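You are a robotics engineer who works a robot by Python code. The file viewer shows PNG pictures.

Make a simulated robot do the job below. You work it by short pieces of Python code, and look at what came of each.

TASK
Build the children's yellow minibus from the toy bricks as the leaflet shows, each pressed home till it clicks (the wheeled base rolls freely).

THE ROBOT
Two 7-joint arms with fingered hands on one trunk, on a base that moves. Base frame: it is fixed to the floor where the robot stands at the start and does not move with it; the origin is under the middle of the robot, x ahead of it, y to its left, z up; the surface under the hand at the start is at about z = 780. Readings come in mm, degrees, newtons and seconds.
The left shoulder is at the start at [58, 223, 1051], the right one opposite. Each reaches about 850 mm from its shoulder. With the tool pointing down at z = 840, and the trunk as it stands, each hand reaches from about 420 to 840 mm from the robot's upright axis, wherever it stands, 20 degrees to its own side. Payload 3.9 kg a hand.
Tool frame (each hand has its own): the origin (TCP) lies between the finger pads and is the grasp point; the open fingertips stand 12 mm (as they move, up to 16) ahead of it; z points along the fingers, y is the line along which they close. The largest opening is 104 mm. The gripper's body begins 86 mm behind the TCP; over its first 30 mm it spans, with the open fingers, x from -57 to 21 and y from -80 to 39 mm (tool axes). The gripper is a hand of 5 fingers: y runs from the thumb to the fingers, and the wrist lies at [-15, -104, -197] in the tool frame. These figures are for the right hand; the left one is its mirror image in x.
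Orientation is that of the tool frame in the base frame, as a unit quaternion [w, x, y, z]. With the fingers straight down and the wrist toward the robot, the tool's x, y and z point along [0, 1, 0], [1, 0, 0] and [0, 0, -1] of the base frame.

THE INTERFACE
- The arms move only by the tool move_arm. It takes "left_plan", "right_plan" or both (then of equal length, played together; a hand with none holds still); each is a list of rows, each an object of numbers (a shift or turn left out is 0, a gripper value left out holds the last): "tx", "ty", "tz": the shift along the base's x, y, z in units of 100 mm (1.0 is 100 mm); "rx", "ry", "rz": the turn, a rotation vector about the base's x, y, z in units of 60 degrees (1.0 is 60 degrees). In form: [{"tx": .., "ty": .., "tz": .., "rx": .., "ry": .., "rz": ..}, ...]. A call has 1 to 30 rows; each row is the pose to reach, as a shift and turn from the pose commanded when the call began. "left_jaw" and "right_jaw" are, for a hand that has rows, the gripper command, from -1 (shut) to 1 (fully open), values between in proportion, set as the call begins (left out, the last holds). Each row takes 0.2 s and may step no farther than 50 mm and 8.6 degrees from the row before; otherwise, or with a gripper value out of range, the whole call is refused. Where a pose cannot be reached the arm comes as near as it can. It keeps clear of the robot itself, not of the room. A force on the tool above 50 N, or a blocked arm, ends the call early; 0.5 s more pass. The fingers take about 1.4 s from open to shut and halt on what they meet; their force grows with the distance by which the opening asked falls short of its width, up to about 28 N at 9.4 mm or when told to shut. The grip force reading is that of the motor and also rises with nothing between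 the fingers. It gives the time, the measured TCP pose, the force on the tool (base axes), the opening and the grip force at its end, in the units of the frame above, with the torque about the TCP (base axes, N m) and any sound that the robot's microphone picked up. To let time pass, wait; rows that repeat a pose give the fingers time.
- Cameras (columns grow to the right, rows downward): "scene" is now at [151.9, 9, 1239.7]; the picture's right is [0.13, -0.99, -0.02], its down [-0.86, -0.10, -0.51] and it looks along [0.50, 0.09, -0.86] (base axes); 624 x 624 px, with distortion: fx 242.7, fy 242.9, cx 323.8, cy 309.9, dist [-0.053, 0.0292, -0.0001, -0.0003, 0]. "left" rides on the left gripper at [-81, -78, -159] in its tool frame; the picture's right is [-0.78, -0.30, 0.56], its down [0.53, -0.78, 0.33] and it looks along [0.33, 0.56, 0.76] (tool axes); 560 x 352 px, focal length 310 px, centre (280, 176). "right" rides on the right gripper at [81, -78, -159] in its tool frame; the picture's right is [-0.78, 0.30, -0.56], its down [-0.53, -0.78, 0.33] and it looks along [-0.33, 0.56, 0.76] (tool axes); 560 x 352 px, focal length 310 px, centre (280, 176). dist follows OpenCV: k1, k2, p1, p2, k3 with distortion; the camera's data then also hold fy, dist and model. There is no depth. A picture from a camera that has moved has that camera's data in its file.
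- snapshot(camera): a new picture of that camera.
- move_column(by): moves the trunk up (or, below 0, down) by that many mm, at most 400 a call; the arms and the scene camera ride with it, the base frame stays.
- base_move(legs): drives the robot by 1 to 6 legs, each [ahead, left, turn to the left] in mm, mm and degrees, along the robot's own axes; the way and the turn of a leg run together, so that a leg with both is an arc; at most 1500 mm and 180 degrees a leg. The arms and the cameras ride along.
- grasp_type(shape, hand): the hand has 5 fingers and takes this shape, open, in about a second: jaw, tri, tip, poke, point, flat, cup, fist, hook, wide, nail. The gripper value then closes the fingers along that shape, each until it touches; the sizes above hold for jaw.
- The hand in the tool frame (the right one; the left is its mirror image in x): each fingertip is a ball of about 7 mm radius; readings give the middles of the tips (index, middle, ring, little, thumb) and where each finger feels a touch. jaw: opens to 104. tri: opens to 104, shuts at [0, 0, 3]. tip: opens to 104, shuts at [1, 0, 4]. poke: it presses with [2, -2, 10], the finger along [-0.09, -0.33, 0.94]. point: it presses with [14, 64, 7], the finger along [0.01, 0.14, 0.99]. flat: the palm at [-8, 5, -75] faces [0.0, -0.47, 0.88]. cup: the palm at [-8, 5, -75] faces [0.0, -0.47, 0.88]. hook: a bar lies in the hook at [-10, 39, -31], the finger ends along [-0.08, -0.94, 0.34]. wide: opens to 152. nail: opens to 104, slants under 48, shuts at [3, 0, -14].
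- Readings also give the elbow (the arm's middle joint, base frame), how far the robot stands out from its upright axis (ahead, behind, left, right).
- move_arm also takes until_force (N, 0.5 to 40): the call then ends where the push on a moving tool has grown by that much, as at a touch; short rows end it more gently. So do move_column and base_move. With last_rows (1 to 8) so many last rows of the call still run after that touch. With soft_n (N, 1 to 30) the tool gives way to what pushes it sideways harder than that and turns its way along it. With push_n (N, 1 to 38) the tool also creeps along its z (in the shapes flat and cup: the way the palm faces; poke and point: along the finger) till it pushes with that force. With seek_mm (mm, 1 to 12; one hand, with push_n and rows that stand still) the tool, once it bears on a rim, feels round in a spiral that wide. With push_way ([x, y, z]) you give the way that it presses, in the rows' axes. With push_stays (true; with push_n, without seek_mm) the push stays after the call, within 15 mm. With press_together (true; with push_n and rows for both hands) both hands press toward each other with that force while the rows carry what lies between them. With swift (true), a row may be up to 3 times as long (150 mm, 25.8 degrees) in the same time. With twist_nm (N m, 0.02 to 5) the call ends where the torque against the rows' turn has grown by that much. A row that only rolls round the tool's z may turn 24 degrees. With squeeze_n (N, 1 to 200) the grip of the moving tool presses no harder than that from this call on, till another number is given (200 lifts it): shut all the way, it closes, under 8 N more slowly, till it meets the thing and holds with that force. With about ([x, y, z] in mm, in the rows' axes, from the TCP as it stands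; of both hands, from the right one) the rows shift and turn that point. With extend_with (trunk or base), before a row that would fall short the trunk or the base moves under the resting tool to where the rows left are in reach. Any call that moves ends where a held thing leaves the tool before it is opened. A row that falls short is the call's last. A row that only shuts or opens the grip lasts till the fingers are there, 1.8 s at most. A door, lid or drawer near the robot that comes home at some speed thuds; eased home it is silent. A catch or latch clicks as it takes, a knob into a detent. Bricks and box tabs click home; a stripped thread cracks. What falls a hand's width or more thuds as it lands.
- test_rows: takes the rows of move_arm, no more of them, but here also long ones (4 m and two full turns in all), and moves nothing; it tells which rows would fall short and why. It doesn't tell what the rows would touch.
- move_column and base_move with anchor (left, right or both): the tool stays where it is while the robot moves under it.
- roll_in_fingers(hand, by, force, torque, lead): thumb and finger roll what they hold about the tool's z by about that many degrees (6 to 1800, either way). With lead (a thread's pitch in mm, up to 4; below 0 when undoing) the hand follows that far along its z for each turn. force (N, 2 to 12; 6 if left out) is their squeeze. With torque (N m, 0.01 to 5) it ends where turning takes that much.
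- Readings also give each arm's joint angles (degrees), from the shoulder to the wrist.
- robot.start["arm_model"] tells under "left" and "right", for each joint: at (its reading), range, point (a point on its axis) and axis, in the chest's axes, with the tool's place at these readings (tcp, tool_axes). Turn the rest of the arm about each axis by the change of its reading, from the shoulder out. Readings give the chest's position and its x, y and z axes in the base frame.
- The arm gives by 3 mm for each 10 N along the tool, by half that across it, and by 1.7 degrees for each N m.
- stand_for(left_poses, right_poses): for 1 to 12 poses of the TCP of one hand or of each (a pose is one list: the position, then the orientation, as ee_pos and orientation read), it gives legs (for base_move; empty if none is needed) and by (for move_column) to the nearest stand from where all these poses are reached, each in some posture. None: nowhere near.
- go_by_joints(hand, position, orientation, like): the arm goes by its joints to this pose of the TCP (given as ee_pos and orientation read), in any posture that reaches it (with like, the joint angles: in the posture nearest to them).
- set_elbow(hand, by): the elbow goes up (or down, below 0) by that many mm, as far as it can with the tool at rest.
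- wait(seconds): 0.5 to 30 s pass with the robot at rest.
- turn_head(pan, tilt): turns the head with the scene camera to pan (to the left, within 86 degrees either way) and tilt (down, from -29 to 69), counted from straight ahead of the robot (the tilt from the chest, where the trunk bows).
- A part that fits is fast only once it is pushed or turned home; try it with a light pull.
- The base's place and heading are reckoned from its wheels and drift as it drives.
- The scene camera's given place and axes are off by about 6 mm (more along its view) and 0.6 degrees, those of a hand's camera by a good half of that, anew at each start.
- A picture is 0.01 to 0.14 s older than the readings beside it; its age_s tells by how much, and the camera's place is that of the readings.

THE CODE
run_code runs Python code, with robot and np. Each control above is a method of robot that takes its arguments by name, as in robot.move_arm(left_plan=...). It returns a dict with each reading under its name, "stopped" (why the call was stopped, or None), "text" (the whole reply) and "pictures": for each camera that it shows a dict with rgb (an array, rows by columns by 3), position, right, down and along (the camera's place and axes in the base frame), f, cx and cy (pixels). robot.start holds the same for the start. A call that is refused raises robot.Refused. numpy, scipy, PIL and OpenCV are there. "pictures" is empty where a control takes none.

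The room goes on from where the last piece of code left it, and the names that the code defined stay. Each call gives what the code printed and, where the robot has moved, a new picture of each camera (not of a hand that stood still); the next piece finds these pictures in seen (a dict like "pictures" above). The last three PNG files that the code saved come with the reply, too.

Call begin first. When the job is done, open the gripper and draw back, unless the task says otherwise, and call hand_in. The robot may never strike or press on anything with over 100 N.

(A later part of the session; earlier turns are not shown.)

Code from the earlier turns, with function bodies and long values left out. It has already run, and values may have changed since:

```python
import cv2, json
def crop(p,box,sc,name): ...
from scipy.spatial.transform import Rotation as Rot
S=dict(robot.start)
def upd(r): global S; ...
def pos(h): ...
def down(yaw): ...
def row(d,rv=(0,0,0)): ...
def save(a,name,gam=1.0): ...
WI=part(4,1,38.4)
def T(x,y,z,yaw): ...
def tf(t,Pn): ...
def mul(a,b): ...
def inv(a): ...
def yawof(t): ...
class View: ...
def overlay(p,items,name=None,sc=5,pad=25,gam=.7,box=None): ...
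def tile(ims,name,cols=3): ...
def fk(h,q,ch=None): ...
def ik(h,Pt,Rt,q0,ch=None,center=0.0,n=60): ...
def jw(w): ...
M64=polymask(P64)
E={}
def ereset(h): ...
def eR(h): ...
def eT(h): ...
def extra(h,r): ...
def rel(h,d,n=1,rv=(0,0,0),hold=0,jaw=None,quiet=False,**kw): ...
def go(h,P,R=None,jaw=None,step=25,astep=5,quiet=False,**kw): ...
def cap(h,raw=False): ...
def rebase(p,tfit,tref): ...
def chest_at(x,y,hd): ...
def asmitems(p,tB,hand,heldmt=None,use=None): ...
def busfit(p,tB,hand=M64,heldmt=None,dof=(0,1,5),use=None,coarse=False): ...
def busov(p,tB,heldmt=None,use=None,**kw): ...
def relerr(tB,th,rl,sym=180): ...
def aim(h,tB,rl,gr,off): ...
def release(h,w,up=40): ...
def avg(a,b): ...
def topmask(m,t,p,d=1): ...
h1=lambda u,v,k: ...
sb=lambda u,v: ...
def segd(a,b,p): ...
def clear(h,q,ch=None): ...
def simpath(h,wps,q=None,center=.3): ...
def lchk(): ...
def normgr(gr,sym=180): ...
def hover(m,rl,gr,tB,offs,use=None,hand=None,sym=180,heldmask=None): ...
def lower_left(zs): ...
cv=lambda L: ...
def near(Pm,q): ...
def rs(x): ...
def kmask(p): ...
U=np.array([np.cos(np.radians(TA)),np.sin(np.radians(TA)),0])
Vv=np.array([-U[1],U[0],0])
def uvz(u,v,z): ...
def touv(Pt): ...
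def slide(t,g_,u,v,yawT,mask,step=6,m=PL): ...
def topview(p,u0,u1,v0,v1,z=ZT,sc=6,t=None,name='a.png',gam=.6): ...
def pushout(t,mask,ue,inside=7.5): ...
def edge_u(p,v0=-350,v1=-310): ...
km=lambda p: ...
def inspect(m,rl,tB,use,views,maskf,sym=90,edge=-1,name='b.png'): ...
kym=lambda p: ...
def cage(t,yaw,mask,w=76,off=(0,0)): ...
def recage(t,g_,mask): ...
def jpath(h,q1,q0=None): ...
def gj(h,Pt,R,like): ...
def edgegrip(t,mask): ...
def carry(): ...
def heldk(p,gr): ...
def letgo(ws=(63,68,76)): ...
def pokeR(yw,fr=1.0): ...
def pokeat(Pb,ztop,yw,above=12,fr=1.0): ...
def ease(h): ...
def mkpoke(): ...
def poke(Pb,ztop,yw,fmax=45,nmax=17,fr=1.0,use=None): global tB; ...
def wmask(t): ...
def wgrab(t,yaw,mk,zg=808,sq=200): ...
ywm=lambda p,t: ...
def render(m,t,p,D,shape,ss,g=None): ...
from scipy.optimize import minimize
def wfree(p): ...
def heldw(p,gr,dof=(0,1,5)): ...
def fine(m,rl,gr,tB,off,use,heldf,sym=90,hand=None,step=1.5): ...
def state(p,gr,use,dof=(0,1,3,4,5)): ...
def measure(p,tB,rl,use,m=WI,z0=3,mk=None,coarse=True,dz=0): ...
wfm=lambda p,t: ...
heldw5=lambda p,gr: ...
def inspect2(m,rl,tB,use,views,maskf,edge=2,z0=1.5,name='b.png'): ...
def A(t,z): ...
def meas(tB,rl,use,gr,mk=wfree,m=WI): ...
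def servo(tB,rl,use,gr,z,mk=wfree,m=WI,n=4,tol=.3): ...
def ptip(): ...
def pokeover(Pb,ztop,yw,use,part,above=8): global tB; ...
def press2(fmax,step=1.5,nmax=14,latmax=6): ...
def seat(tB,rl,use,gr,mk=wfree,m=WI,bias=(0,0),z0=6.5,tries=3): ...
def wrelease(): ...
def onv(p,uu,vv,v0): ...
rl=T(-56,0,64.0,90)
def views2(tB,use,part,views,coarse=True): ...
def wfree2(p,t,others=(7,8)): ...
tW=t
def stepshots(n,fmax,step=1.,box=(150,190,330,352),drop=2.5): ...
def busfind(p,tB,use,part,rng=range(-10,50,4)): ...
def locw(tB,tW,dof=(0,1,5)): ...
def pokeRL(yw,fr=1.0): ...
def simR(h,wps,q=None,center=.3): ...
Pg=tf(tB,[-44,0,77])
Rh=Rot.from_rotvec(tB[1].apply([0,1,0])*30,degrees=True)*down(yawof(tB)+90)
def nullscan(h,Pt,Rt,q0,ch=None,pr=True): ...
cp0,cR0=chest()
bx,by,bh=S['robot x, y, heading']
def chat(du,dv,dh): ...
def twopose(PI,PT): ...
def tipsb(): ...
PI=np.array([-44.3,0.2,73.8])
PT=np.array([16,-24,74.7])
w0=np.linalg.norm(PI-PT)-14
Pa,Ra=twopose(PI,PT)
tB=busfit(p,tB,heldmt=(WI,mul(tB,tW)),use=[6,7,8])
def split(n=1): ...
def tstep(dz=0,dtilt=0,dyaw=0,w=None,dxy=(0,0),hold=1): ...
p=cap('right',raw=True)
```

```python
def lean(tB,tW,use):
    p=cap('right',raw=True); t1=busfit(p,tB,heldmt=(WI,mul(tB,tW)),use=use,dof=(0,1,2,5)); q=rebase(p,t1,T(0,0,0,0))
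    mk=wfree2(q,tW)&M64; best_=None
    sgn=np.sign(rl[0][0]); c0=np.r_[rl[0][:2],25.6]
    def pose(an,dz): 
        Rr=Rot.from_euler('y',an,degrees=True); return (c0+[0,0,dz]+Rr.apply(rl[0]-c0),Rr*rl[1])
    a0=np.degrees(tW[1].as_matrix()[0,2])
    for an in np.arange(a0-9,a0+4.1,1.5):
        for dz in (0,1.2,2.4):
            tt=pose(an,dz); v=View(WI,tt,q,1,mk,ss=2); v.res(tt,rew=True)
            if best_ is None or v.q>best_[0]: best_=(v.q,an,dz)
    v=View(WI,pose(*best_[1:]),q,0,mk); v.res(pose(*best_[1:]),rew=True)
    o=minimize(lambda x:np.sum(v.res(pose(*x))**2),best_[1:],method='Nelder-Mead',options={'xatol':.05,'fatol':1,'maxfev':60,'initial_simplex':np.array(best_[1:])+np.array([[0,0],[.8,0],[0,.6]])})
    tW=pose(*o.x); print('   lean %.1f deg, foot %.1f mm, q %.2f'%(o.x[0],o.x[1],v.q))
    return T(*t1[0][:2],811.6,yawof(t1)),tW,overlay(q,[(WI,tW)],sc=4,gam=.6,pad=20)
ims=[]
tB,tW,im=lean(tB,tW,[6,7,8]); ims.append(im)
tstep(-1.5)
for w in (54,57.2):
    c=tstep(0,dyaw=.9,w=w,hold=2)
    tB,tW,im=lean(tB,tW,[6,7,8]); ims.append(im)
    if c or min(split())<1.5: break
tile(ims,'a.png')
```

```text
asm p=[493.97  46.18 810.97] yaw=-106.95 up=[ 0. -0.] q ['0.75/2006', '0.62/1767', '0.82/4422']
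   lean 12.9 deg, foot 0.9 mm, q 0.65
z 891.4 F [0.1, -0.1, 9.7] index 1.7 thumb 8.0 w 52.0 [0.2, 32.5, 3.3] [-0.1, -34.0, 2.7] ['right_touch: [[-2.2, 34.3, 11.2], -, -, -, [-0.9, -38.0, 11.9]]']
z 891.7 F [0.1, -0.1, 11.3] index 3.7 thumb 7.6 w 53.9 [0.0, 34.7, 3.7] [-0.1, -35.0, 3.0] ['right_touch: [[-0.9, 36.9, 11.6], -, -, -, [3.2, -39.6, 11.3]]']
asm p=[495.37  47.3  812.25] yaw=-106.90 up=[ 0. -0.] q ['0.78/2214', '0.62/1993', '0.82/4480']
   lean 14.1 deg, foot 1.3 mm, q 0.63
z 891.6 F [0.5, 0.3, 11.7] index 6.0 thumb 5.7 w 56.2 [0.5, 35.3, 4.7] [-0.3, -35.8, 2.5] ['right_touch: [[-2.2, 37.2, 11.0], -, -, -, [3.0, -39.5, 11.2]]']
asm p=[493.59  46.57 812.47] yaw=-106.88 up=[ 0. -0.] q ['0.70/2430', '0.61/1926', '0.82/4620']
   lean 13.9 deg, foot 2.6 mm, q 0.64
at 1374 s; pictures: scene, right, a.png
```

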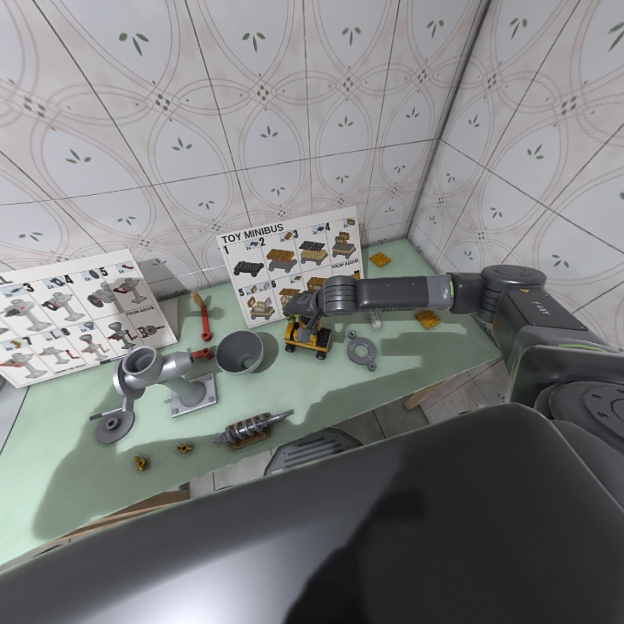

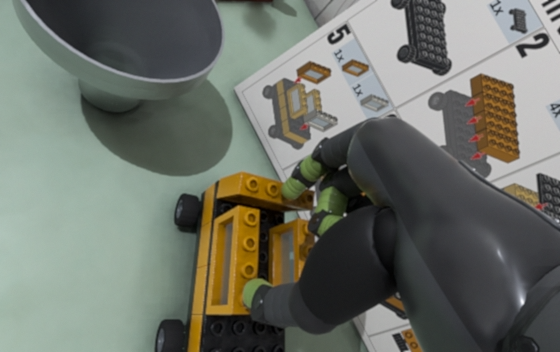

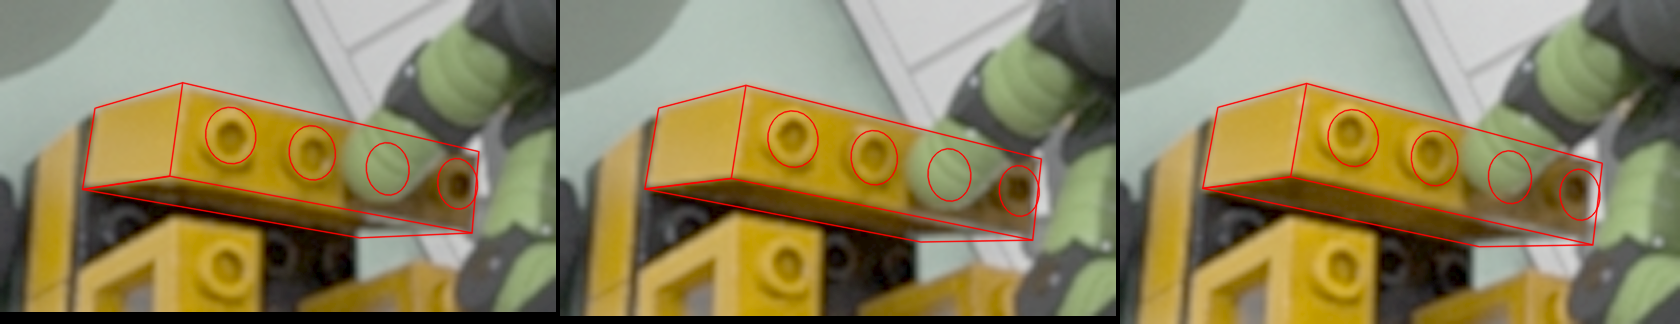

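```python
ease('right'); rel('right',[0,0,10],n=5,quiet=True); ereset('right')
def twopose(PI,PT):
    f=np.array(S['right_fingertips']); ti=np.array([-.5,f[0][1]+2.7,3.6]); tt=np.array([0.,f[4][1]-3,3.9])
    a=tf(tB,PI); b=tf(tB,PT); dvec=(a-b)/np.linalg.norm(a-b); R0=down(np.degrees(np.arctan2(dvec[1],dvec[0])))
    cur=R0.apply((ti-tt)/np.linalg.norm(ti-tt)); ax=np.cross(cur,dvec); R=Rot.from_rotvec(ax)*R0
    return (a+b)/2-R.apply((ti+tt)/2),R
def tipsb():
    f=np.array(S['right_fingertips']); return tf(inv(tB),tf(eT('right'),f[0]+[0,2.7,0])),tf(inv(tB),tf(eT('right'),f[4]+[0,-3,0]))
Rr=Rot.from_euler('y',12.9,degrees=True); c0=np.array([-56,0,25.6]); tW=(c0+[0,0,.8]+Rr.apply(rl[0]-c0),Rr*rl[1])
PI=np.array([-40.7,0.2,73.7]); PT=np.array([16,-24,75.8]); w0=np.linalg.norm(PI-PT)-20; print(w0)
rel('right',[0,0,0],hold=3,jaw=jw(w0)); print(S['right_fingertips'])
p=cap('right'); tB=busfit(p,tB,heldmt=(WI,mul(tB,tW)),use=[6,7,8])
for k in range(2):
    Pa,Ra=twopose(PI,PT); go('right',Pa+[0,0,6],Ra,step=2,quiet=True)
    p=cap('right'); tB=busfit(p,tB,heldmt=(WI,mul(tB,tW)),use=[6,7,8]); print(tipsb())
r=rel('right',[0,0,-9],n=10,until_force=2)
for k in range(8):
    tstep(-1)
    if S['right_force'][2]>8: break
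ims=[]; tB,tW,im=lean(tB,tW,[6,7,8])
p=cap('right',raw=True); crop(p,(170,150,350,340),5,'a.png')
```

```text
right est [486.79  61.68 891.35] read [486.5  61.1 890.9] yaw 52.8 F [-0.8, 0.0, 1.1] T [0.05, -0.05, 0.01] w 60.5 gf 0.1 t 1374.9
41.684195706842125
right est [487.   61.3 902.3] read [486.9  61.3 902.1] yaw 52.8 F [0.0, 0.3, -0.4] T [-0.01, 0.0, 0.0] w 41.2 gf 0.0 t 1377.9
[[0.0, 28.6, 4.3], [-9.5, -4.0, -47.3], [-24.6, -7.9, -55.0], [-36.4, -8.6, -61.4], [-0.5, -29.7, 3.0]]
asm p=[495.11  45.5  811.6 ] yaw=-107.11 up=[ 0. -0.] q ['0.79/2386', '0.64/1883', '0.80/4394']
asm p=[493.79  45.19 811.6 ] yaw=-107.33 up=[ 0. -0.] q ['0.75/2382', '0.58/1886', '0.79/4454']
(array([-42.89,   1.27,  78.82]), array([ 16.41, -22.57,  82.52]))
asm p=[493.44  44.46 811.6 ] yaw=-107.55 up=[ 0. -0.] q ['0.75/2282', '0.55/1824', '0.79/4324']
(array([-42.65,  -0.02,  78.89]), array([ 16.62, -23.92,  82.67]))
right est [486.43  61.17 887.25] read [486.9  60.7 888.2] yaw 50.0 F [-0.6, 0.0, 2.3] T [-0.02, 0.05, -0.03] w 41.2 gf 0.0 t 1381.6
      ['right_touch: [[3.3, 30.3, 11.7], -, -, -, [0.6, -28.0, 10.1]]']
z 886.7 F [0.4, 0.2, 3.1] index 0.2 thumb 2.9 w 42.6 [0.0, 28.6, 4.3] [-0.3, -28.5, 2.2] ['right_touch: [[3.2, 30.5, 11.6], -, -, -, [-0.2, -28.3, 8.0]]']
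z 888.8 F [-0.1, 0.0, 6.0] index -0.4 thumb 6.4 w 41.0 [0.0, 28.6, 4.3] [0.2, -29.2, 3.0] ['right_touch: [[3.0, 30.0, 12.3], -, -, -, [-0.8, -29.4, 8.6]]']
z 888.7 F [0.2, -0.4, 6.2] index 1.3 thumb 4.9 w 41.7 [-0.1, 26.6, 4.2] [0.2, -29.2, 3.0] ['right_touch: [[3.2, 30.3, 12.3], -, -, -, [0.0, -29.1, 9.2]]']
z 888.3 F [-0.1, 0.5, 8.5] index 0.6 thumb 7.9 w 42.2 [0.2, 28.0, 3.9] [0.2, -29.2, 3.0] ['right_touch: [[3.1, 29.9, 11.9], -, -, -, [-0.7, -30.3, 9.8]]']
asm p=[494.23  45.35 811.69] yaw=-106.93 up=[ 0. -0.] q ['0.76/2114', '0.62/1587', '0.82/4238']
   lean 12.1 deg, foot 1.6 mm, q 0.79
at 1385 s; pictures: scene, right, a.png
```

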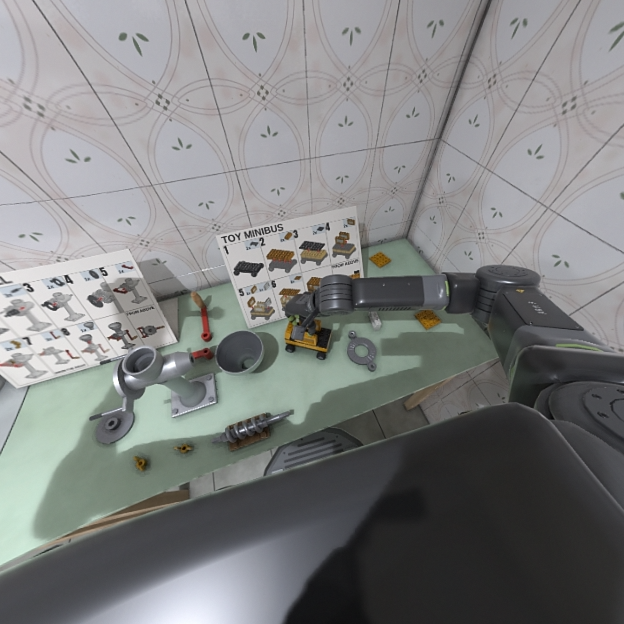

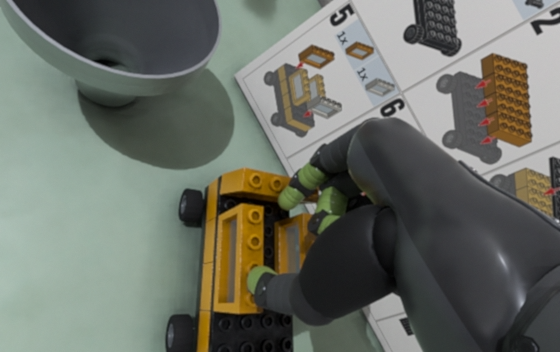

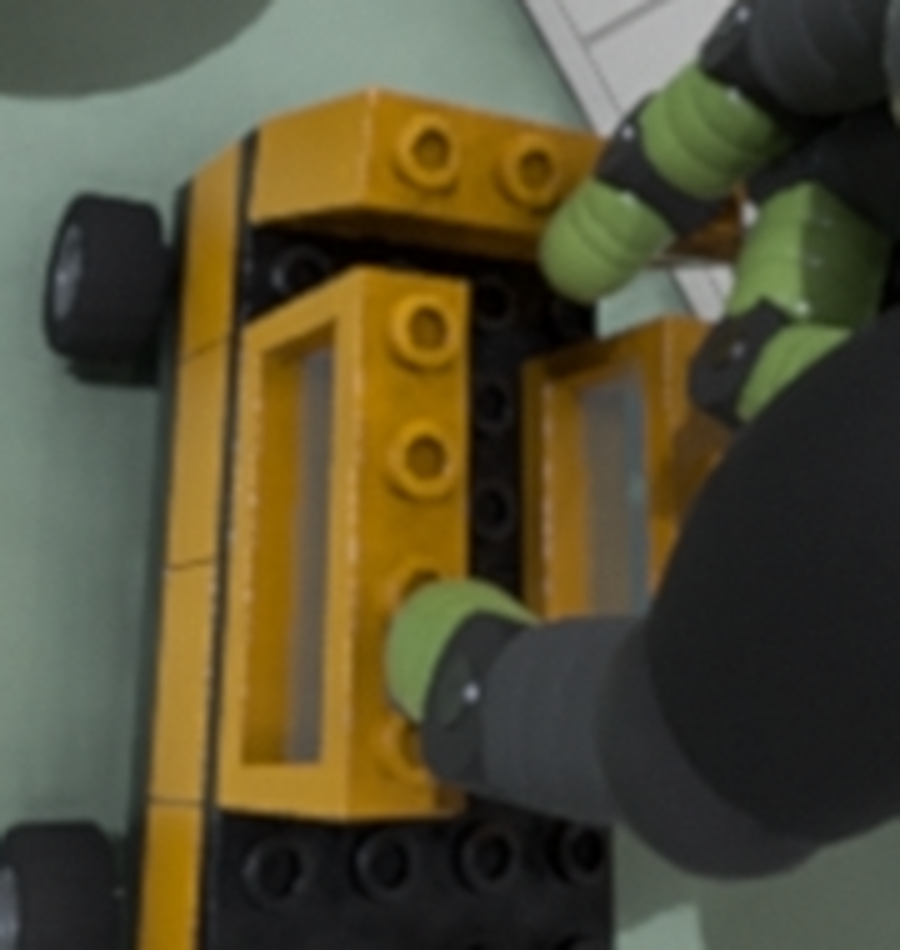

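```python
tstep(-1,dtilt=1.0); tstep(-1,dtilt=.7)
ims=[]
for w in (45.5,48.7):
    c=tstep(0,dyaw=1.1,w=w,hold=2)
    tB,tW,im=lean(tB,tW,[6,7,8]); ims.append(im)
    if c or split()[1]<2: break
tile(ims,'b.png'); p=cap('right',raw=True); crop(p,(170,150,350,340),5,'a.png')
```

```text
z 886.0 F [0.4, -0.6, 9.4] index 2.7 thumb 6.7 w 41.6 [0.2, 28.0, 3.9] [0.0, -28.7, 3.7] ['right_touch: [[2.9, 33.3, 9.8], -, -, -, [0.1, -29.2, 7.7]]']
z 885.7 F [1.8, -0.5, 8.6] index 0.2 thumb 8.4 w 45.4 [-0.1, 29.1, 4.0] [-1.5, -31.3, 3.3] ['right_touch: [[3.3, 35.6, 6.0], -, -, -, [-1.4, -31.1, 7.4]]']
z 885.6 F [0.5, -0.4, 9.2] index 2.0 thumb 7.2 w 45.0 [-0.1, 29.1, 4.0] [-1.4, -31.2, 2.7] ['right_touch: [[2.9, 36.6, 6.1], -, -, -, [-0.2, -30.8, 8.1]]']
asm p=[493.5   44.32 811.25] yaw=-106.97 up=[ 0. -0.] q ['0.76/2268', '0.61/1448', '0.80/4284']
   lean -1.0 deg, foot 1.0 mm, q 0.51
z 885.9 F [-0.1, -0.5, 9.2] index -0.2 thumb 9.4 w 50.2 [-0.5, 31.8, 4.6] [0.0, -35.0, 2.9] ['right_touch: [[2.6, 38.3, 5.5], -, -, -, [-0.9, -33.9, 8.0]]']
asm p=[491.87  40.83 812.01] yaw=-106.92 up=[ 0. -0.] q ['0.62/2208', '0.68/1359', '0.82/4355']
   lean -10.3 deg, foot 1.1 mm, q 0.71
at 1391 s; pictures: scene, right, b.png, a.png
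```

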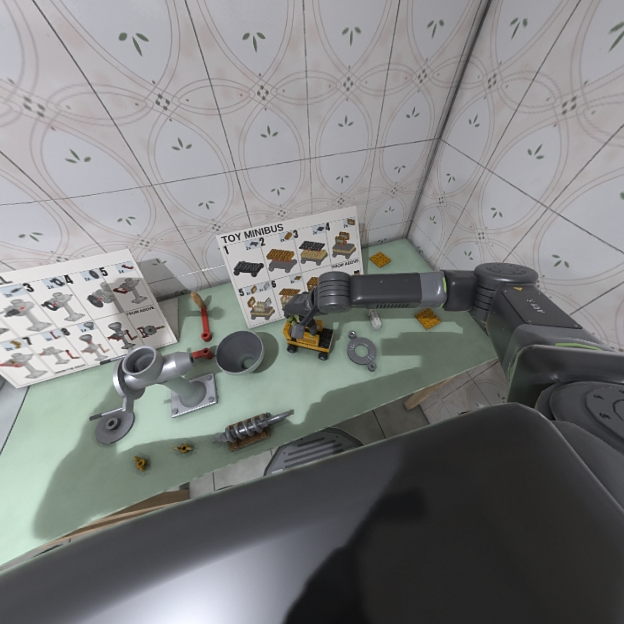

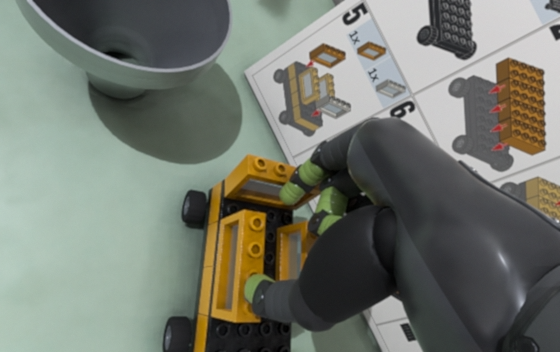

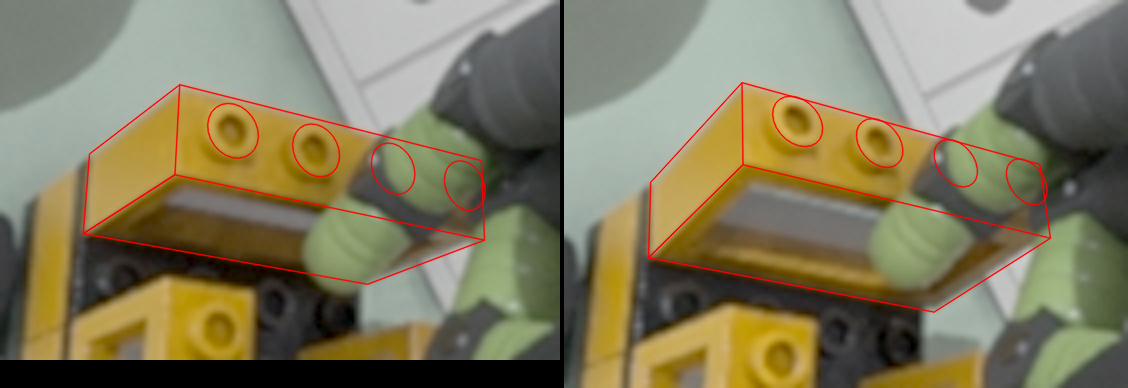

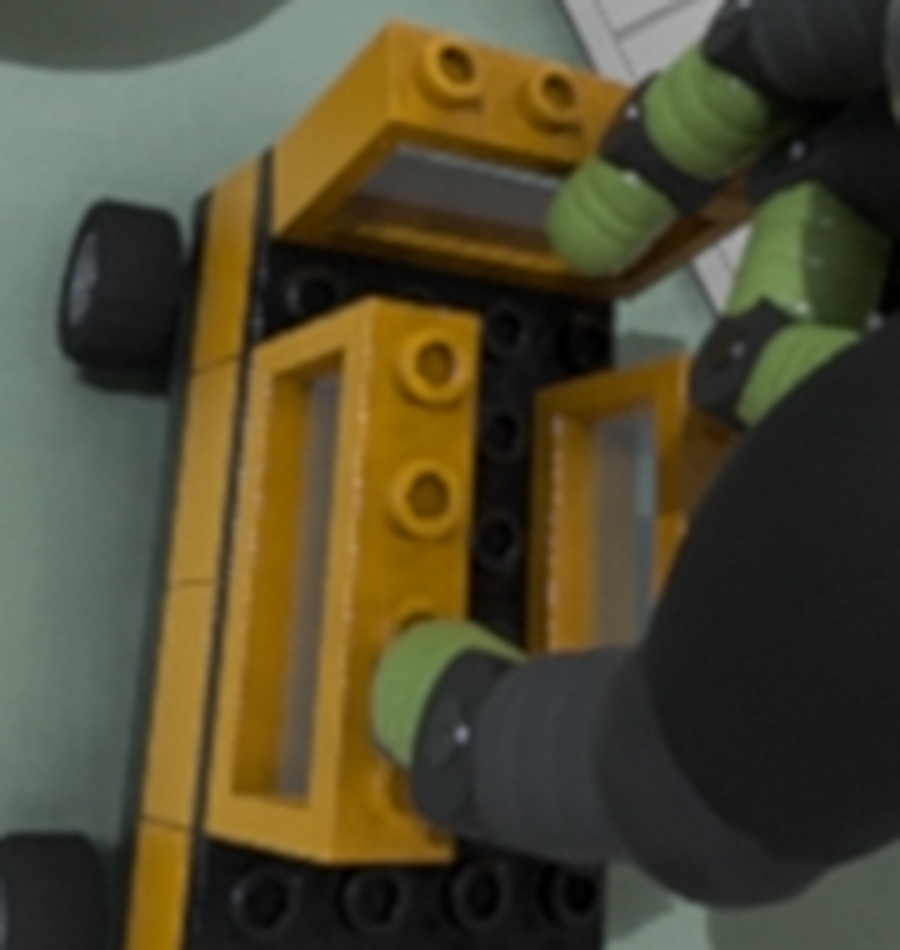

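```python
ease('right'); rel('right',[0,0,16],n=8,quiet=True); ereset('right')
def twopose(PI,PT):
    f=np.array(S['right_fingertips']); ti=np.array([0,f[0][1]+1.5,4.0]); tt=np.array([0.,f[4][1]-1.2,3.0])
    a=tf(tB,PI); b=tf(tB,PT); dvec=(a-b)/np.linalg.norm(a-b); R0=down(np.degrees(np.arctan2(dvec[1],dvec[0])))
    cur=R0.apply((ti-tt)/np.linalg.norm(ti-tt)); ax=np.cross(cur,dvec); R=Rot.from_rotvec(ax)*R0
    return b-R.apply(tt),R
def tipsb():
    f=np.array(S['right_fingertips']); return tf(inv(tB),tf(eT('right'),f[0]+[0,1.5,0])),tf(inv(tB),tf(eT('right'),f[4]+[0,-1.2,0]))
PI=np.array([-81,0,66.]); PT=np.array([0,-24,74.]); w0=np.linalg.norm(PI-PT)-18; print(w0)
rel('right',[0,0,8],n=2,hold=3,jaw=jw(w0)); print(S['right_fingertips'])
Pa,Ra=twopose(PI,PT); go('right',Pa+[0,0,22],Ra,step=4,astep=2,quiet=True)
p=cap('right'); tB=busfit(p,tB,heldmt=(WI,mul(tB,tW)),use=[6,7,8],coarse=True)
tB,tW,im=lean(tB,tW,[6,7,8])
for z in (14,5):
    Pa,Ra=twopose(PI,PT); r=go('right',Pa+[0,0,z],Ra,step=2,until_force=2,quiet=True)
    p=cap('right'); tB=busfit(p,tB,heldmt=(WI,mul(tB,tW)),use=[6,7,8]); print(tipsb())
save(busov(p,tB,(WI,mul(tB,tW)),use=[8],sc=5,pad=35),'a.png')
```

```text
right est [485.94  60.74 887.05] read [485.5  60.3 886.9] yaw 52.2 F [-0.2, -0.8, 0.8] T [-0.02, 0.02, 0.03] w 49.5 gf 0.0 t 1392.1
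66.85870609430714
right est [486.63  60.99 911.91] read [486.4  60.9 912.1] yaw 52.1 F [-0.6, 0.1, 0.8] T [-0.01, 0.02, 0.0] w 66.5 gf 0.0 t 1395.2
[[0.2, 40.8, 4.3], [-9.5, -4.0, -47.3], [-24.6, -7.9, -55.0], [-36.4, -8.6, -61.4], [0.0, -40.5, 3.3]]
asm p=[493.84  42.25 811.6 ] yaw=-107.00 up=[ 0. -0.] q ['0.72/350', '0.63/1592', '0.84/4648']
asm p=[493.72  43.68 810.76] yaw=-106.92 up=[ 0. -0.] q ['0.78/314', '0.63/1554', '0.84/4669']
   lean -10.5 deg, foot 1.0 mm, q 0.76
asm p=[493.38  42.36 811.6 ] yaw=-107.02 up=[ 0. -0.] q ['0.75/278', '0.62/1428', '0.83/4727']
(array([-80.97,  -0.61,  79.67]), array([ -0.66, -24.  ,  87.49]))
asm p=[493.14  41.76 811.6 ] yaw=-107.08 up=[ 0. -0.] q ['0.88/208', '0.67/1202', '0.83/4734']
(array([-80.94,  -0.54,  70.72]), array([ -0.64, -23.95,  78.55]))
at 1400 s; pictures: scene, right, a.png
```

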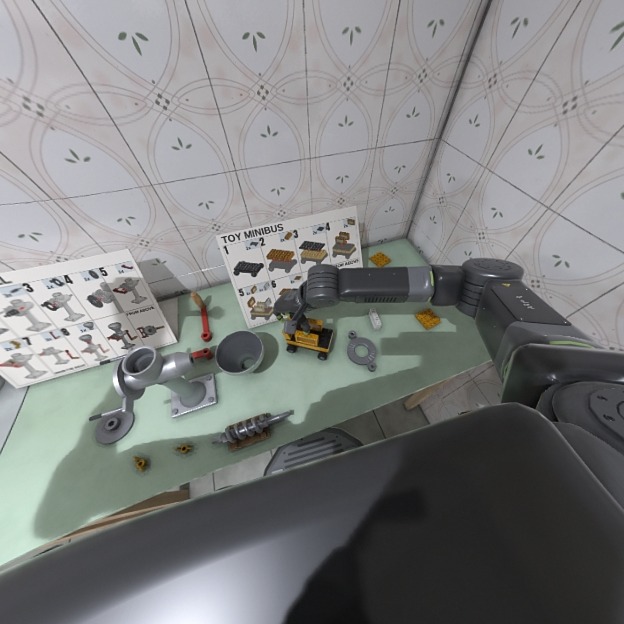

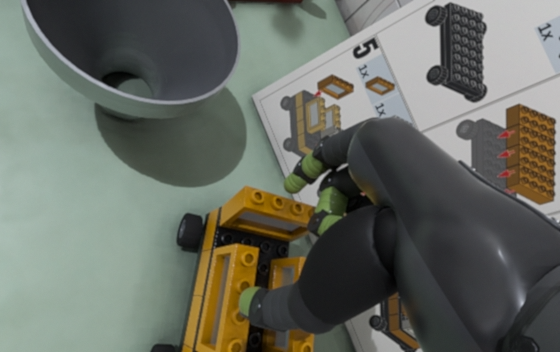

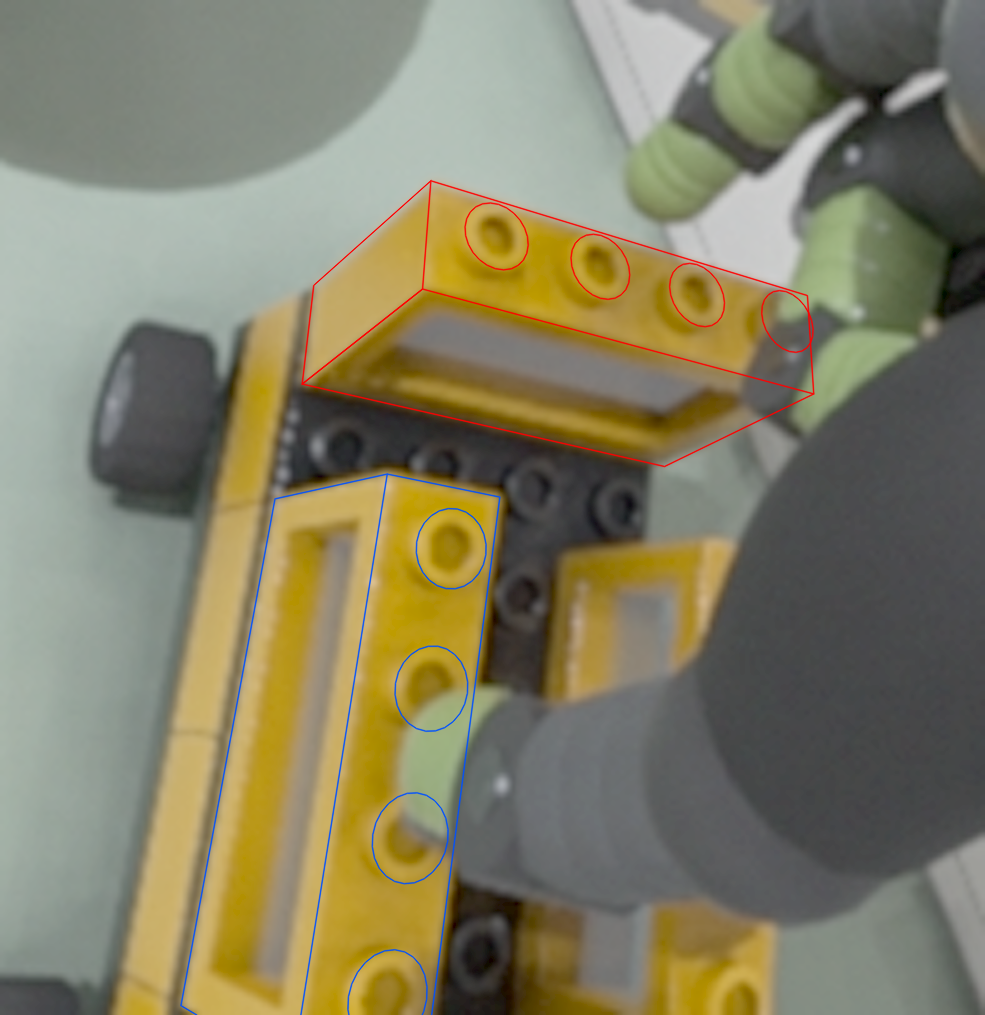

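```python
def lean(tB,tW,use,lo=-6,hi=6):
    p=cap('right',raw=True); t1=busfit(p,tB,heldmt=(WI,mul(tB,tW)),use=use,dof=(0,1,2,5),coarse=True); q=rebase(p,t1,T(0,0,0,0))
    mk=(wfree2(q,tW) if WHITE is None else WHITE(q,tW))&M64; best_=None; c0=np.r_[rl[0][:2],25.6]
    def pose(an,dz): 
        Rr=Rot.from_euler('y',an,degrees=True); return (c0+[0,0,dz]+Rr.apply(rl[0]-c0),Rr*rl[1])
    a0=np.degrees(tW[1].as_matrix()[0,2])
    for an in np.arange(a0+lo,a0+hi+.1,1.5):
        for dz in (0,1.2,2.4):
            tt=pose(an,dz); v=View(WI,tt,q,1,mk,ss=2); v.res(tt,rew=True)
            if best_ is None or v.q>best_[0]: best_=(v.q,an,dz)
    v=View(WI,pose(*best_[1:]),q,0,mk); v.res(pose(*best_[1:]),rew=True)
    o=minimize(lambda x:np.sum(v.res(pose(*x))**2),best_[1:],method='Nelder-Mead',options={'xatol':.05,'fatol':1,'maxfev':60,'initial_simplex':np.array(best_[1:])+np.array([[0,0],[.8,0],[0,.6]])})
    tW=pose(*o.x); print('   lean %.1f deg, foot %.1f mm, q %.2f'%(o.x[0],o.x[1],v.q))
    return T(*t1[0][:2],811.6,yawof(t1)),tW,overlay(q,[(WI,tW)],sc=4,gam=.6,pad=20)
WHITE=None
leanof=lambda tW: np.degrees(tW[1].as_matrix()[0,2])
r=rel('right',[0,0,-8],n=9,until_force=2)
for k in range(6):
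    tstep(-1)
    if S['right_force'][2]>5: break
ims=[]; w=66.8
for k in range(4):
    w-=3.1; c=tstep(0,dyaw=-.35,w=w,hold=2)
    tB,tW,im=lean(tB,tW,[5,7,8],lo=-1.5,hi=9); ims.append(im)
    if leanof(tW)>-3.5: break
tile(ims,'b.png')
```

```text
right est [493.47  84.56 888.4 ] read [493.3  85.7 888.4] yaw 56.5 F [-0.6, -0.1, 0.1] T [-0.03, 0.0, -0.02] w 67.3 gf 0.1 t 1401.6
      ["stopped in row 6 (right hand): the force on the tool changed by as much as was asked; the commanded pose now lies on the row's line, as far along as the tool got"]
z 888.3 F [-0.4, 1.4, 0.7] index -0.3 thumb 1.0 w 68.1 [0.2, 40.8, 4.3] [-0.4, -41.5, 3.4] ['right_touch: [-, -, -, -, [-0.3, -47.5, 11.0]]']
z 887.9 F [-0.1, -0.5, 3.9] index 0.4 thumb 3.5 w 67.8 [0.2, 40.8, 4.3] [-0.4, -41.5, 3.4] ['right_touch: [-, -, -, -, [0.3, -47.0, 11.4]]']
z 887.0 F [1.1, -0.2, 5.6] index -0.2 thumb 5.8 w 66.9 [0.2, 40.8, 4.3] [-0.4, -41.5, 3.4] ['right_touch: [-, -, -, -, [-1.2, -47.5, 10.8]]']
z 886.5 F [0.6, -0.9, 5.2] index -0.9 thumb 6.1 w 68.6 [0.3, 40.8, 3.7] [-0.8, -43.0, 3.7] ['right_touch: [-, -, -, -, [-0.7, -48.6, 10.4]]']
asm p=[493.3   39.93 811.55] yaw=-106.76 up=[ 0. -0.] q ['0.53/1426', '0.69/994', '0.82/4586']
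   lean 2.8 deg, foot -3.5 mm, q 0.20
at 1406 s; pictures: scene, b.png
```

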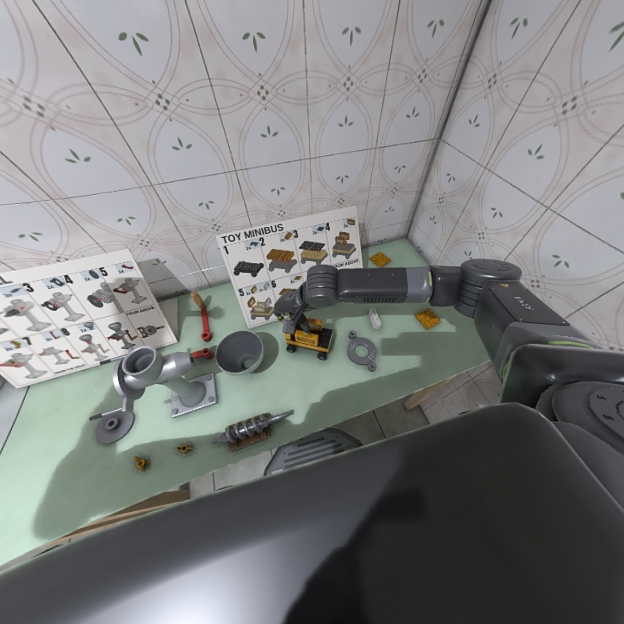

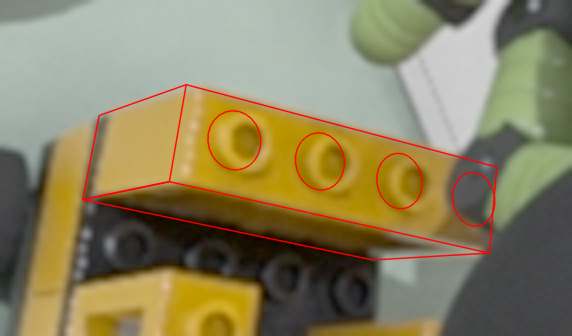

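```python
Rr=Rot.from_euler('y',8,degrees=True); c0=np.array([-56,0,25.6]); tW=(c0+[0,0,1]+Rr.apply(rl[0]-c0),Rr*rl[1])
tB,tW,im=lean(tB,tW,[7,8],lo=-9,hi=9); save(im,'b.png')
p=cap('right',raw=True); save(cv2.resize(p['rgb'][140:352,160:380],None,fx=5,fy=5,interpolation=cv2.INTER_CUBIC),'a.png',gam=.6); print(S['text'][-900:])
```

```text
asm p=[494.37  43.99 811.79] yaw=-106.95 up=[ 0. -0.] q ['0.72/1266', '0.82/4878']
   lean 4.7 deg, foot 0.9 mm, q 0.78
elbow: [1.8, 568.8, 1298.4]
right_ee_pos: [493.5, 85.4, 886.5]
right_orientation: [-0.013, 0.291, 0.956, -0.043]
right_force: [0.6, -0.9, 5.2]
right_mean force: [0.01, 0.1, 6.38]
right_ft_torque: [-0.25, 0.17, 0.02]
right_grip_width: 68.6
right_gripper_force: 0.0
right_shape: tip
right_fingertips: [[0.3, 40.8, 3.7], [-9.5, -4.0, -47.3], [-24.6, -7.9, -55.0], [-36.3, -7.9, -61.8], [-0.8, -43.0, 3.7]]
right_touch: [-, -, -, -, [-0.7, -48.6, 10.4]]
right_joint angles: [60.6, 33.0, -85.4, 105.1, 45.8, -57.7, 34.2]
right_elbow: [412.8, -295.8, 1124.6]
right joints allow a turn about the tool's z of: [150.0, -180.0]
trunk travel left (down, up): [-380.0, 11.0]
robot x, y, heading: [76.6, 26.5, 12.5]
stands out: [486.0, 310.0, 611.0, 446.0]
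chest position: [47.1, 20.0, 1266.3]
chest axes: [[0.9768, 0.2143, -0.001], [-0.2143, 0.9768, -0.0016], [0.0006, 0.0017, 1.0]]
head pan, tilt: [-14.9, 55.0]
at 1406 s; pictures: b.png, a.png
```

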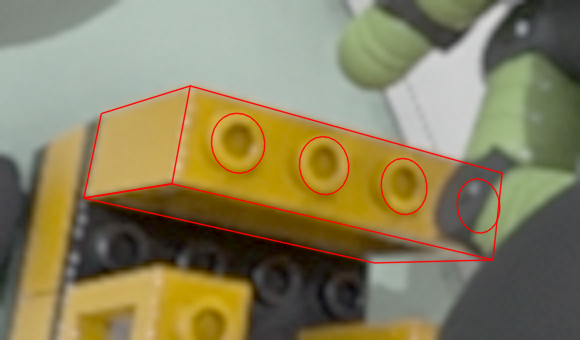

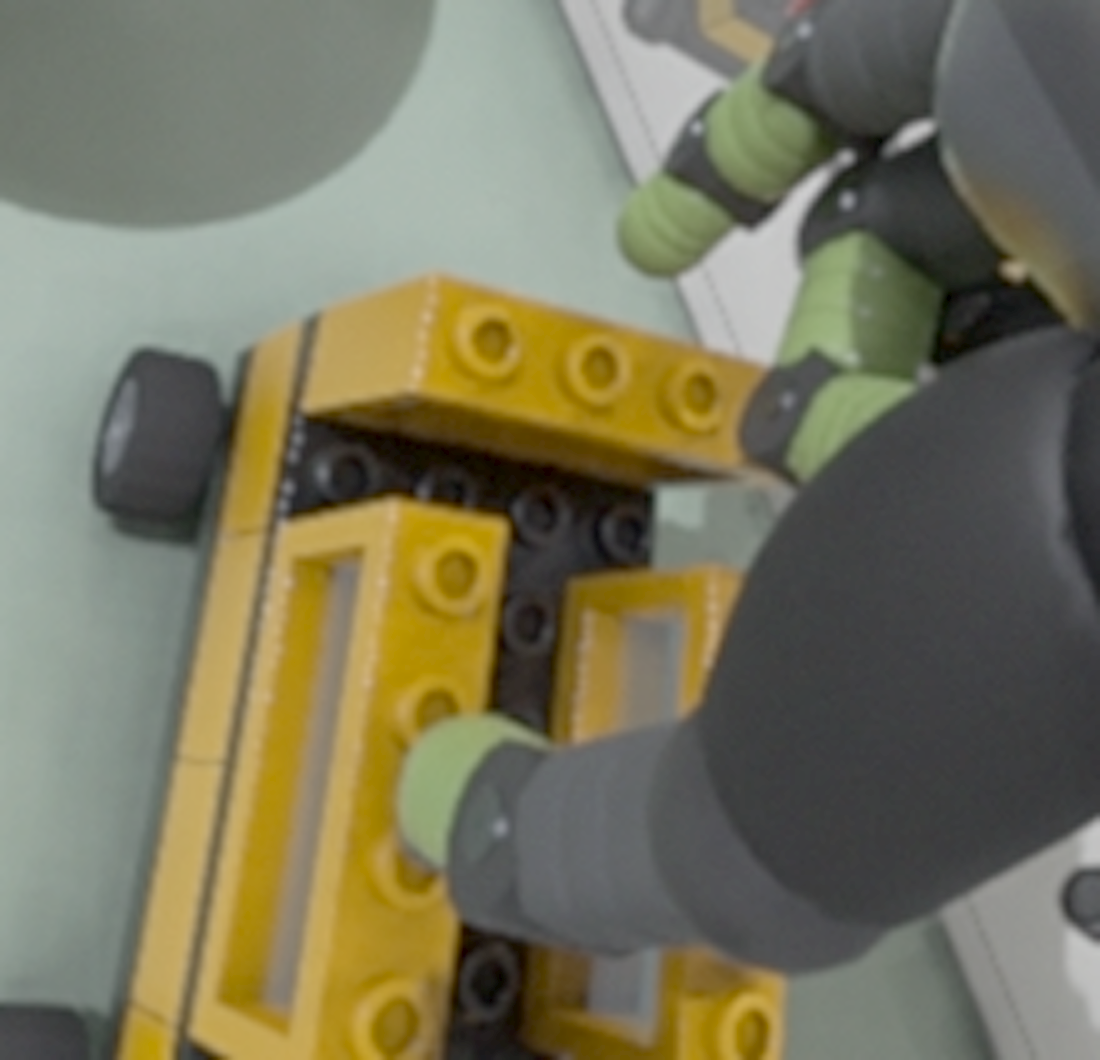

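```python
ease('right'); rel('right',[0,0,22],n=9,quiet=True); ereset('right')
def twopose(PI,PT):
    "PI, PT: bus points for the tip centres as read"
    f=np.array(S['right_fingertips']); ti=np.array([0,f[0][1],4.0]); tt=np.array([0.,f[4][1],3.0])
    a=tf(tB,PI); b=tf(tB,PT); dvec=(a-b)/np.linalg.norm(a-b); R0=down(np.degrees(np.arctan2(dvec[1],dvec[0])))
    cur=R0.apply((ti-tt)/np.linalg.norm(ti-tt)); ax=np.cross(cur,dvec); R=Rot.from_rotvec(ax)*R0
    return (a+b)/2-R.apply((ti+tt)/2),R
def tipsb():
    f=np.array(S['right_fingertips']); return tf(inv(tB),tf(eT('right'),f[0])),tf(inv(tB),tf(eT('right'),f[4]))
PI=np.array([-50.3,-.7,76.8]); PT=np.array([13.9,-23.3,74.6]); w0=np.linalg.norm(PI-PT)-14.5; print(w0)
rel('right',[0,0,0],hold=3,jaw=jw(w0)); print(S['right_fingertips'])
Pa,Ra=twopose(PI,PT); go('right',Pa+[0,0,14],Ra,step=4,astep=2,quiet=True)
p=cap('right'); tB=busfit(p,tB,heldmt=(WI,mul(tB,tW)),use=[6,7,8],coarse=True)
for z in (7,6):
    Pa,Ra=twopose(PI,PT); r=go('right',Pa+[0,0,z],Ra,step=2,until_force=2.5,quiet=True)
    p=cap('right'); tB=busfit(p,tB,heldmt=(WI,mul(tB,tW)),use=[6,7,8]); print(tipsb())
r=rel('right',[0,0,-9],n=10,until_force=2.5)
for k in range(6):
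    tstep(-1)
    if S['right_force'][2]>6: break
tB,tW,im=lean(tB,tW,[6,7,8]); p=cap('right',raw=True); crop(p,(170,150,350,340),5,'a.png')
```

```text
right est [493.93  84.15 888.95] read [494.2  83.8 888.8] yaw 56.2 F [1.1, -0.7, 0.2] T [-0.04, 0.01, -0.01] w 65.6 gf 0.1 t 1407.9
53.59728335256848
right est [493.9  83.6 910.1] read [494.   83.7 910.3] yaw 56.2 F [-0.1, 0.7, -0.1] T [-0.01, -0.01, 0.0] w 53.6 gf 0.1 t 1411.5
[[-0.2, 33.8, 4.3], [-9.5, -4.0, -47.3], [-24.6, -7.9, -55.0], [-36.3, -7.9, -61.8], [0.4, -34.5, 3.6]]
asm p=[494.24  42.46 811.6 ] yaw=-106.97 up=[ 0. -0.] q ['0.76/1694', '0.62/1658', '0.82/4610']
asm p=[493.55  42.95 811.6 ] yaw=-107.06 up=[ 0. -0.] q ['0.78/1870', '0.66/1763', '0.81/4692']
(array([-50.45,   0.54,  83.82]), array([ 13.77, -22.58,  81.36]))
asm p=[493.51  43.2  811.6 ] yaw=-107.10 up=[ 0. -0.] q ['0.77/1813', '0.64/1696', '0.81/4601']
(array([-50.13,  -0.31,  82.65]), array([ 14.1 , -23.45,  80.17]))
right est [487.81  63.86 891.7 ] read [488.6  63.3 891.7] yaw 53.6 F [-0.2, 0.5, 1.1] T [0.01, 0.04, -0.02] w 53.5 gf 0.0 t 1417.3
      ["stopped in row 9 (right hand): the force on the tool changed by as much as was asked; the commanded pose now lies on the row's line, as far along as the tool got", 'right_touch: [-, -, -, -, [0.1, -33.9, 10.6]]']
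z 891.3 F [-0.5, 0.0, 3.3] index 1.1 thumb 2.2 w 53.5 [-0.2, 33.8, 4.3] [0.4, -34.5, 3.6] ['right_touch: [[-3.1, 35.9, 10.9], -, -, -, [-0.1, -35.6, 8.8]]']
z 891.7 F [1.1, -0.1, 3.0] index 1.2 thumb 1.8 w 54.2 [-0.2, 33.8, 4.3] [0.4, -34.5, 3.6] ['right_touch: [[-3.1, 36.0, 11.4], -, -, -, [0.1, -36.2, 9.3]]']
z 890.2 F [0.0, 0.4, 5.6] index 2.0 thumb 3.6 w 54.2 [-0.2, 33.8, 4.3] [0.4, -34.5, 3.6] ['right_touch: [[-2.5, 36.3, 10.6], -, -, -, [-0.6, -35.5, 8.9]]']
z 890.2 F [-0.1, 0.6, 7.5] index 4.3 thumb 3.2 w 54.2 [-0.2, 33.8, 4.3] [0.4, -34.5, 3.6] ['right_touch: [[-2.8, 36.3, 11.2], -, -, -, [0.3, -35.7, 8.3]]']
asm p=[494.32  43.56 811.95] yaw=-106.67 up=[ 0. -0.] q ['0.76/1790', '0.62/1470', '0.82/4523']
   lean 4.3 deg, foot 1.6 mm, q 0.75
at 1420 s; pictures: scene, right, a.png
```

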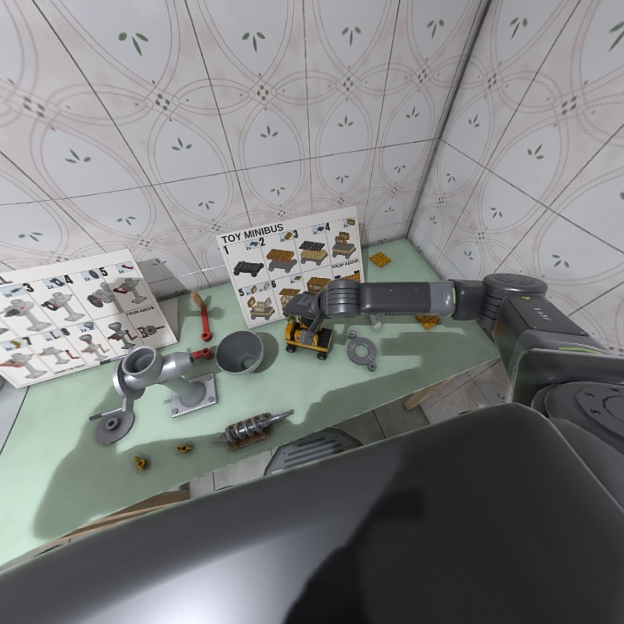

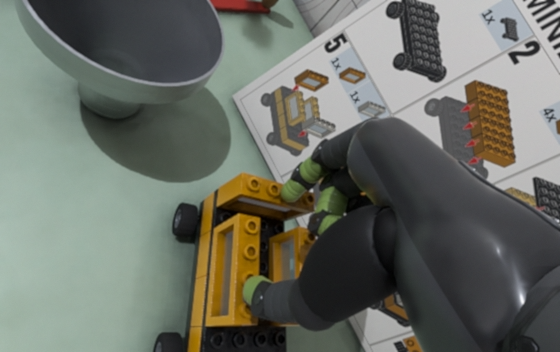

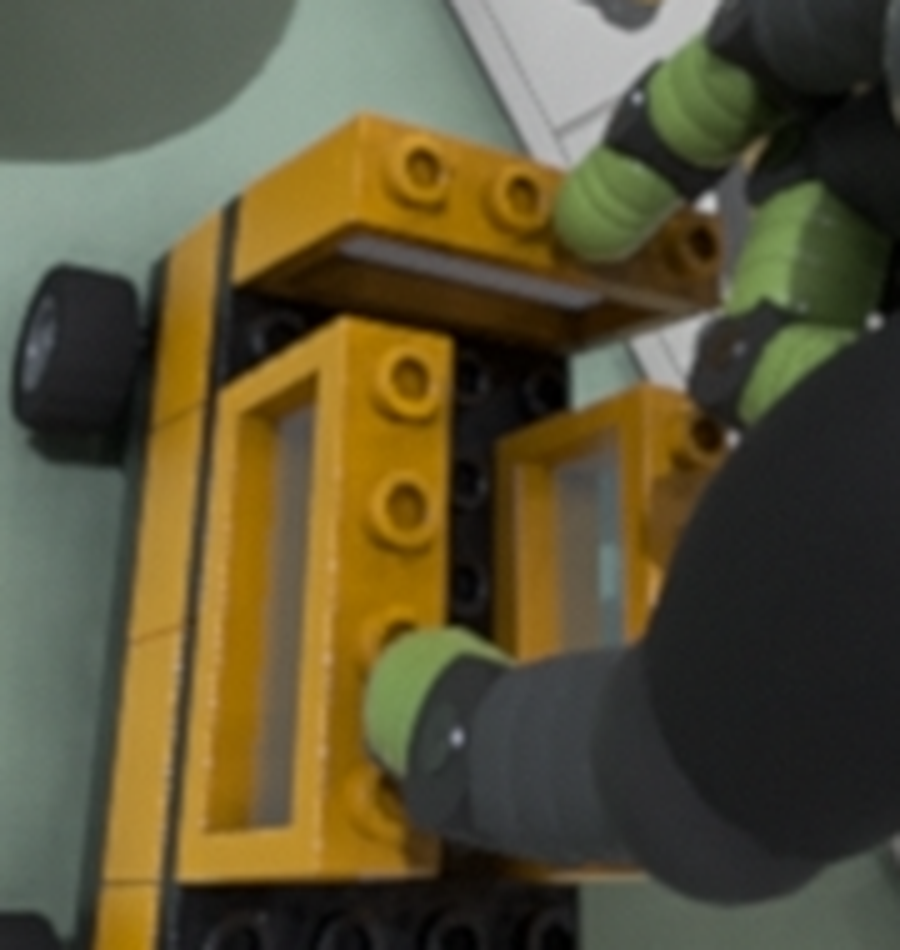

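```python
ims=[]; c=False
for k in range(12):
    fi,ft=split(); dt=.35 if ft>0.6*fi+1 else (-.2 if ft<3 else 0)
    c=tstep(-1.3,dtilt=dt)
    if c: break
    if k%2==1:
        tB,tW,im=lean(tB,tW,[6,7,8]); ims.append(im)
        if abs(leanof(tW))>7.5: break
    if split()[0]>15: break
print(c); tB,tW,im=lean(tB,tW,[6,7,8]); ims.append(im); tile(ims[-3:],'a.png')
```

```text
z 891.8 F [0.3, -0.4, 8.3] index 3.3 thumb 5.0 w 54.0 [-0.2, 33.8, 4.3] [0.4, -34.5, 3.6] ['right_touch: [[-2.7, 36.6, 11.3], -, -, -, [0.1, -36.9, 9.2]]']
z 891.5 F [-1.3, -0.5, 11.1] index 4.6 thumb 6.5 w 53.3 [-0.8, 34.0, 4.5] [-0.4, -34.3, 3.4] ['right_touch: [[-3.7, 36.8, 11.3], -, -, -, [0.3, -36.0, 8.9]]']
asm p=[494.36  42.31 811.92] yaw=-106.96 up=[ 0. -0.] q ['0.77/1820', '0.61/1458', '0.82/4585']
   lean 5.7 deg, foot 1.4 mm, q 0.73
z 890.9 F [1.3, 0.8, 13.5] index 6.6 thumb 6.9 w 56.5 [0.0, 34.4, 5.0] [-0.4, -34.3, 3.4] ['right_touch: [[-3.2, 37.9, 12.8], -, -, -, [0.8, -34.5, 9.1]]']
z 890.9 F [0.3, -0.5, 15.2] index 9.3 thumb 5.9 w 56.2 [-0.5, 34.1, 2.9] [-0.2, -36.0, 2.8] ['right_touch: [[-3.9, 36.9, 11.4], -, -, -, [-0.2, -37.8, 8.5]]']
asm p=[493.2   42.6  811.86] yaw=-106.85 up=[ 0. -0.] q ['0.79/1664', '0.63/1443', '0.81/4697']
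   lean 1.3 deg, foot 1.3 mm, q 0.75
z 891.0 F [-0.3, -1.2, 17.6] index 10.1 thumb 7.5 w 56.4 [-0.3, 35.4, 3.8] [-0.2, -36.0, 2.8] ['right_touch: [[-4.5, 38.5, 11.1], -, -, -, [0.1, -37.3, 8.2]]']
z 888.8 F [0.4, 0.0, 17.7] index 13.3 thumb 4.4 w 54.0 [0.5, 34.5, 3.9] [-0.2, -35.5, 3.1] ['right_touch: [[-2.8, 35.9, 10.6], -, -, -, [0.6, -35.2, 8.4]]']
asm p=[493.97  46.08 811.4 ] yaw=-106.95 up=[ 0. -0.] q ['0.76/1703', '0.63/1450', '0.82/4458']
   lean 3.6 deg, foot 0.4 mm, q 0.76
z 888.9 F [-0.8, 0.7, 20.0] index 14.7 thumb 5.3 w 53.9 [0.5, 34.5, 3.9] [-0.2, -35.5, 3.1] ['right_touch: [[-4.3, 35.6, 11.4], -, -, -, [-0.2, -35.7, 7.7]]']
z 888.6 F [-1.1, 0.1, 22.3] index 12.0 thumb 10.3 w 53.7 [0.5, 34.5, 3.9] [-0.2, -35.5, 3.1] ['right_touch: [[-4.1, 35.6, 10.9], -, -, -, [-0.2, -36.0, 8.2]]']
asm p=[493.68  44.45 811.69] yaw=-106.96 up=[ 0. -0.] q ['0.76/1753', '0.58/1380', '0.82/4560']
   lean 3.6 deg, foot 0.1 mm, q 0.77
z 889.6 F [-0.3, 0.1, 24.5] index 15.3 thumb 9.2 w 54.3 [0.5, 34.5, 3.9] [0.6, -34.1, 2.7] ['right_touch: [[-3.6, 36.7, 11.4], -, -, -, [-0.3, -35.1, 8.4]]']
False
asm p=[495.25  47.61 811.81] yaw=-106.98 up=[ 0. -0.] q ['0.77/1803', '0.63/1433', '0.82/4364']
   lean 3.6 deg, foot 0.2 mm, q 0.76
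at 1429 s; pictures: scene, right, a.png
```

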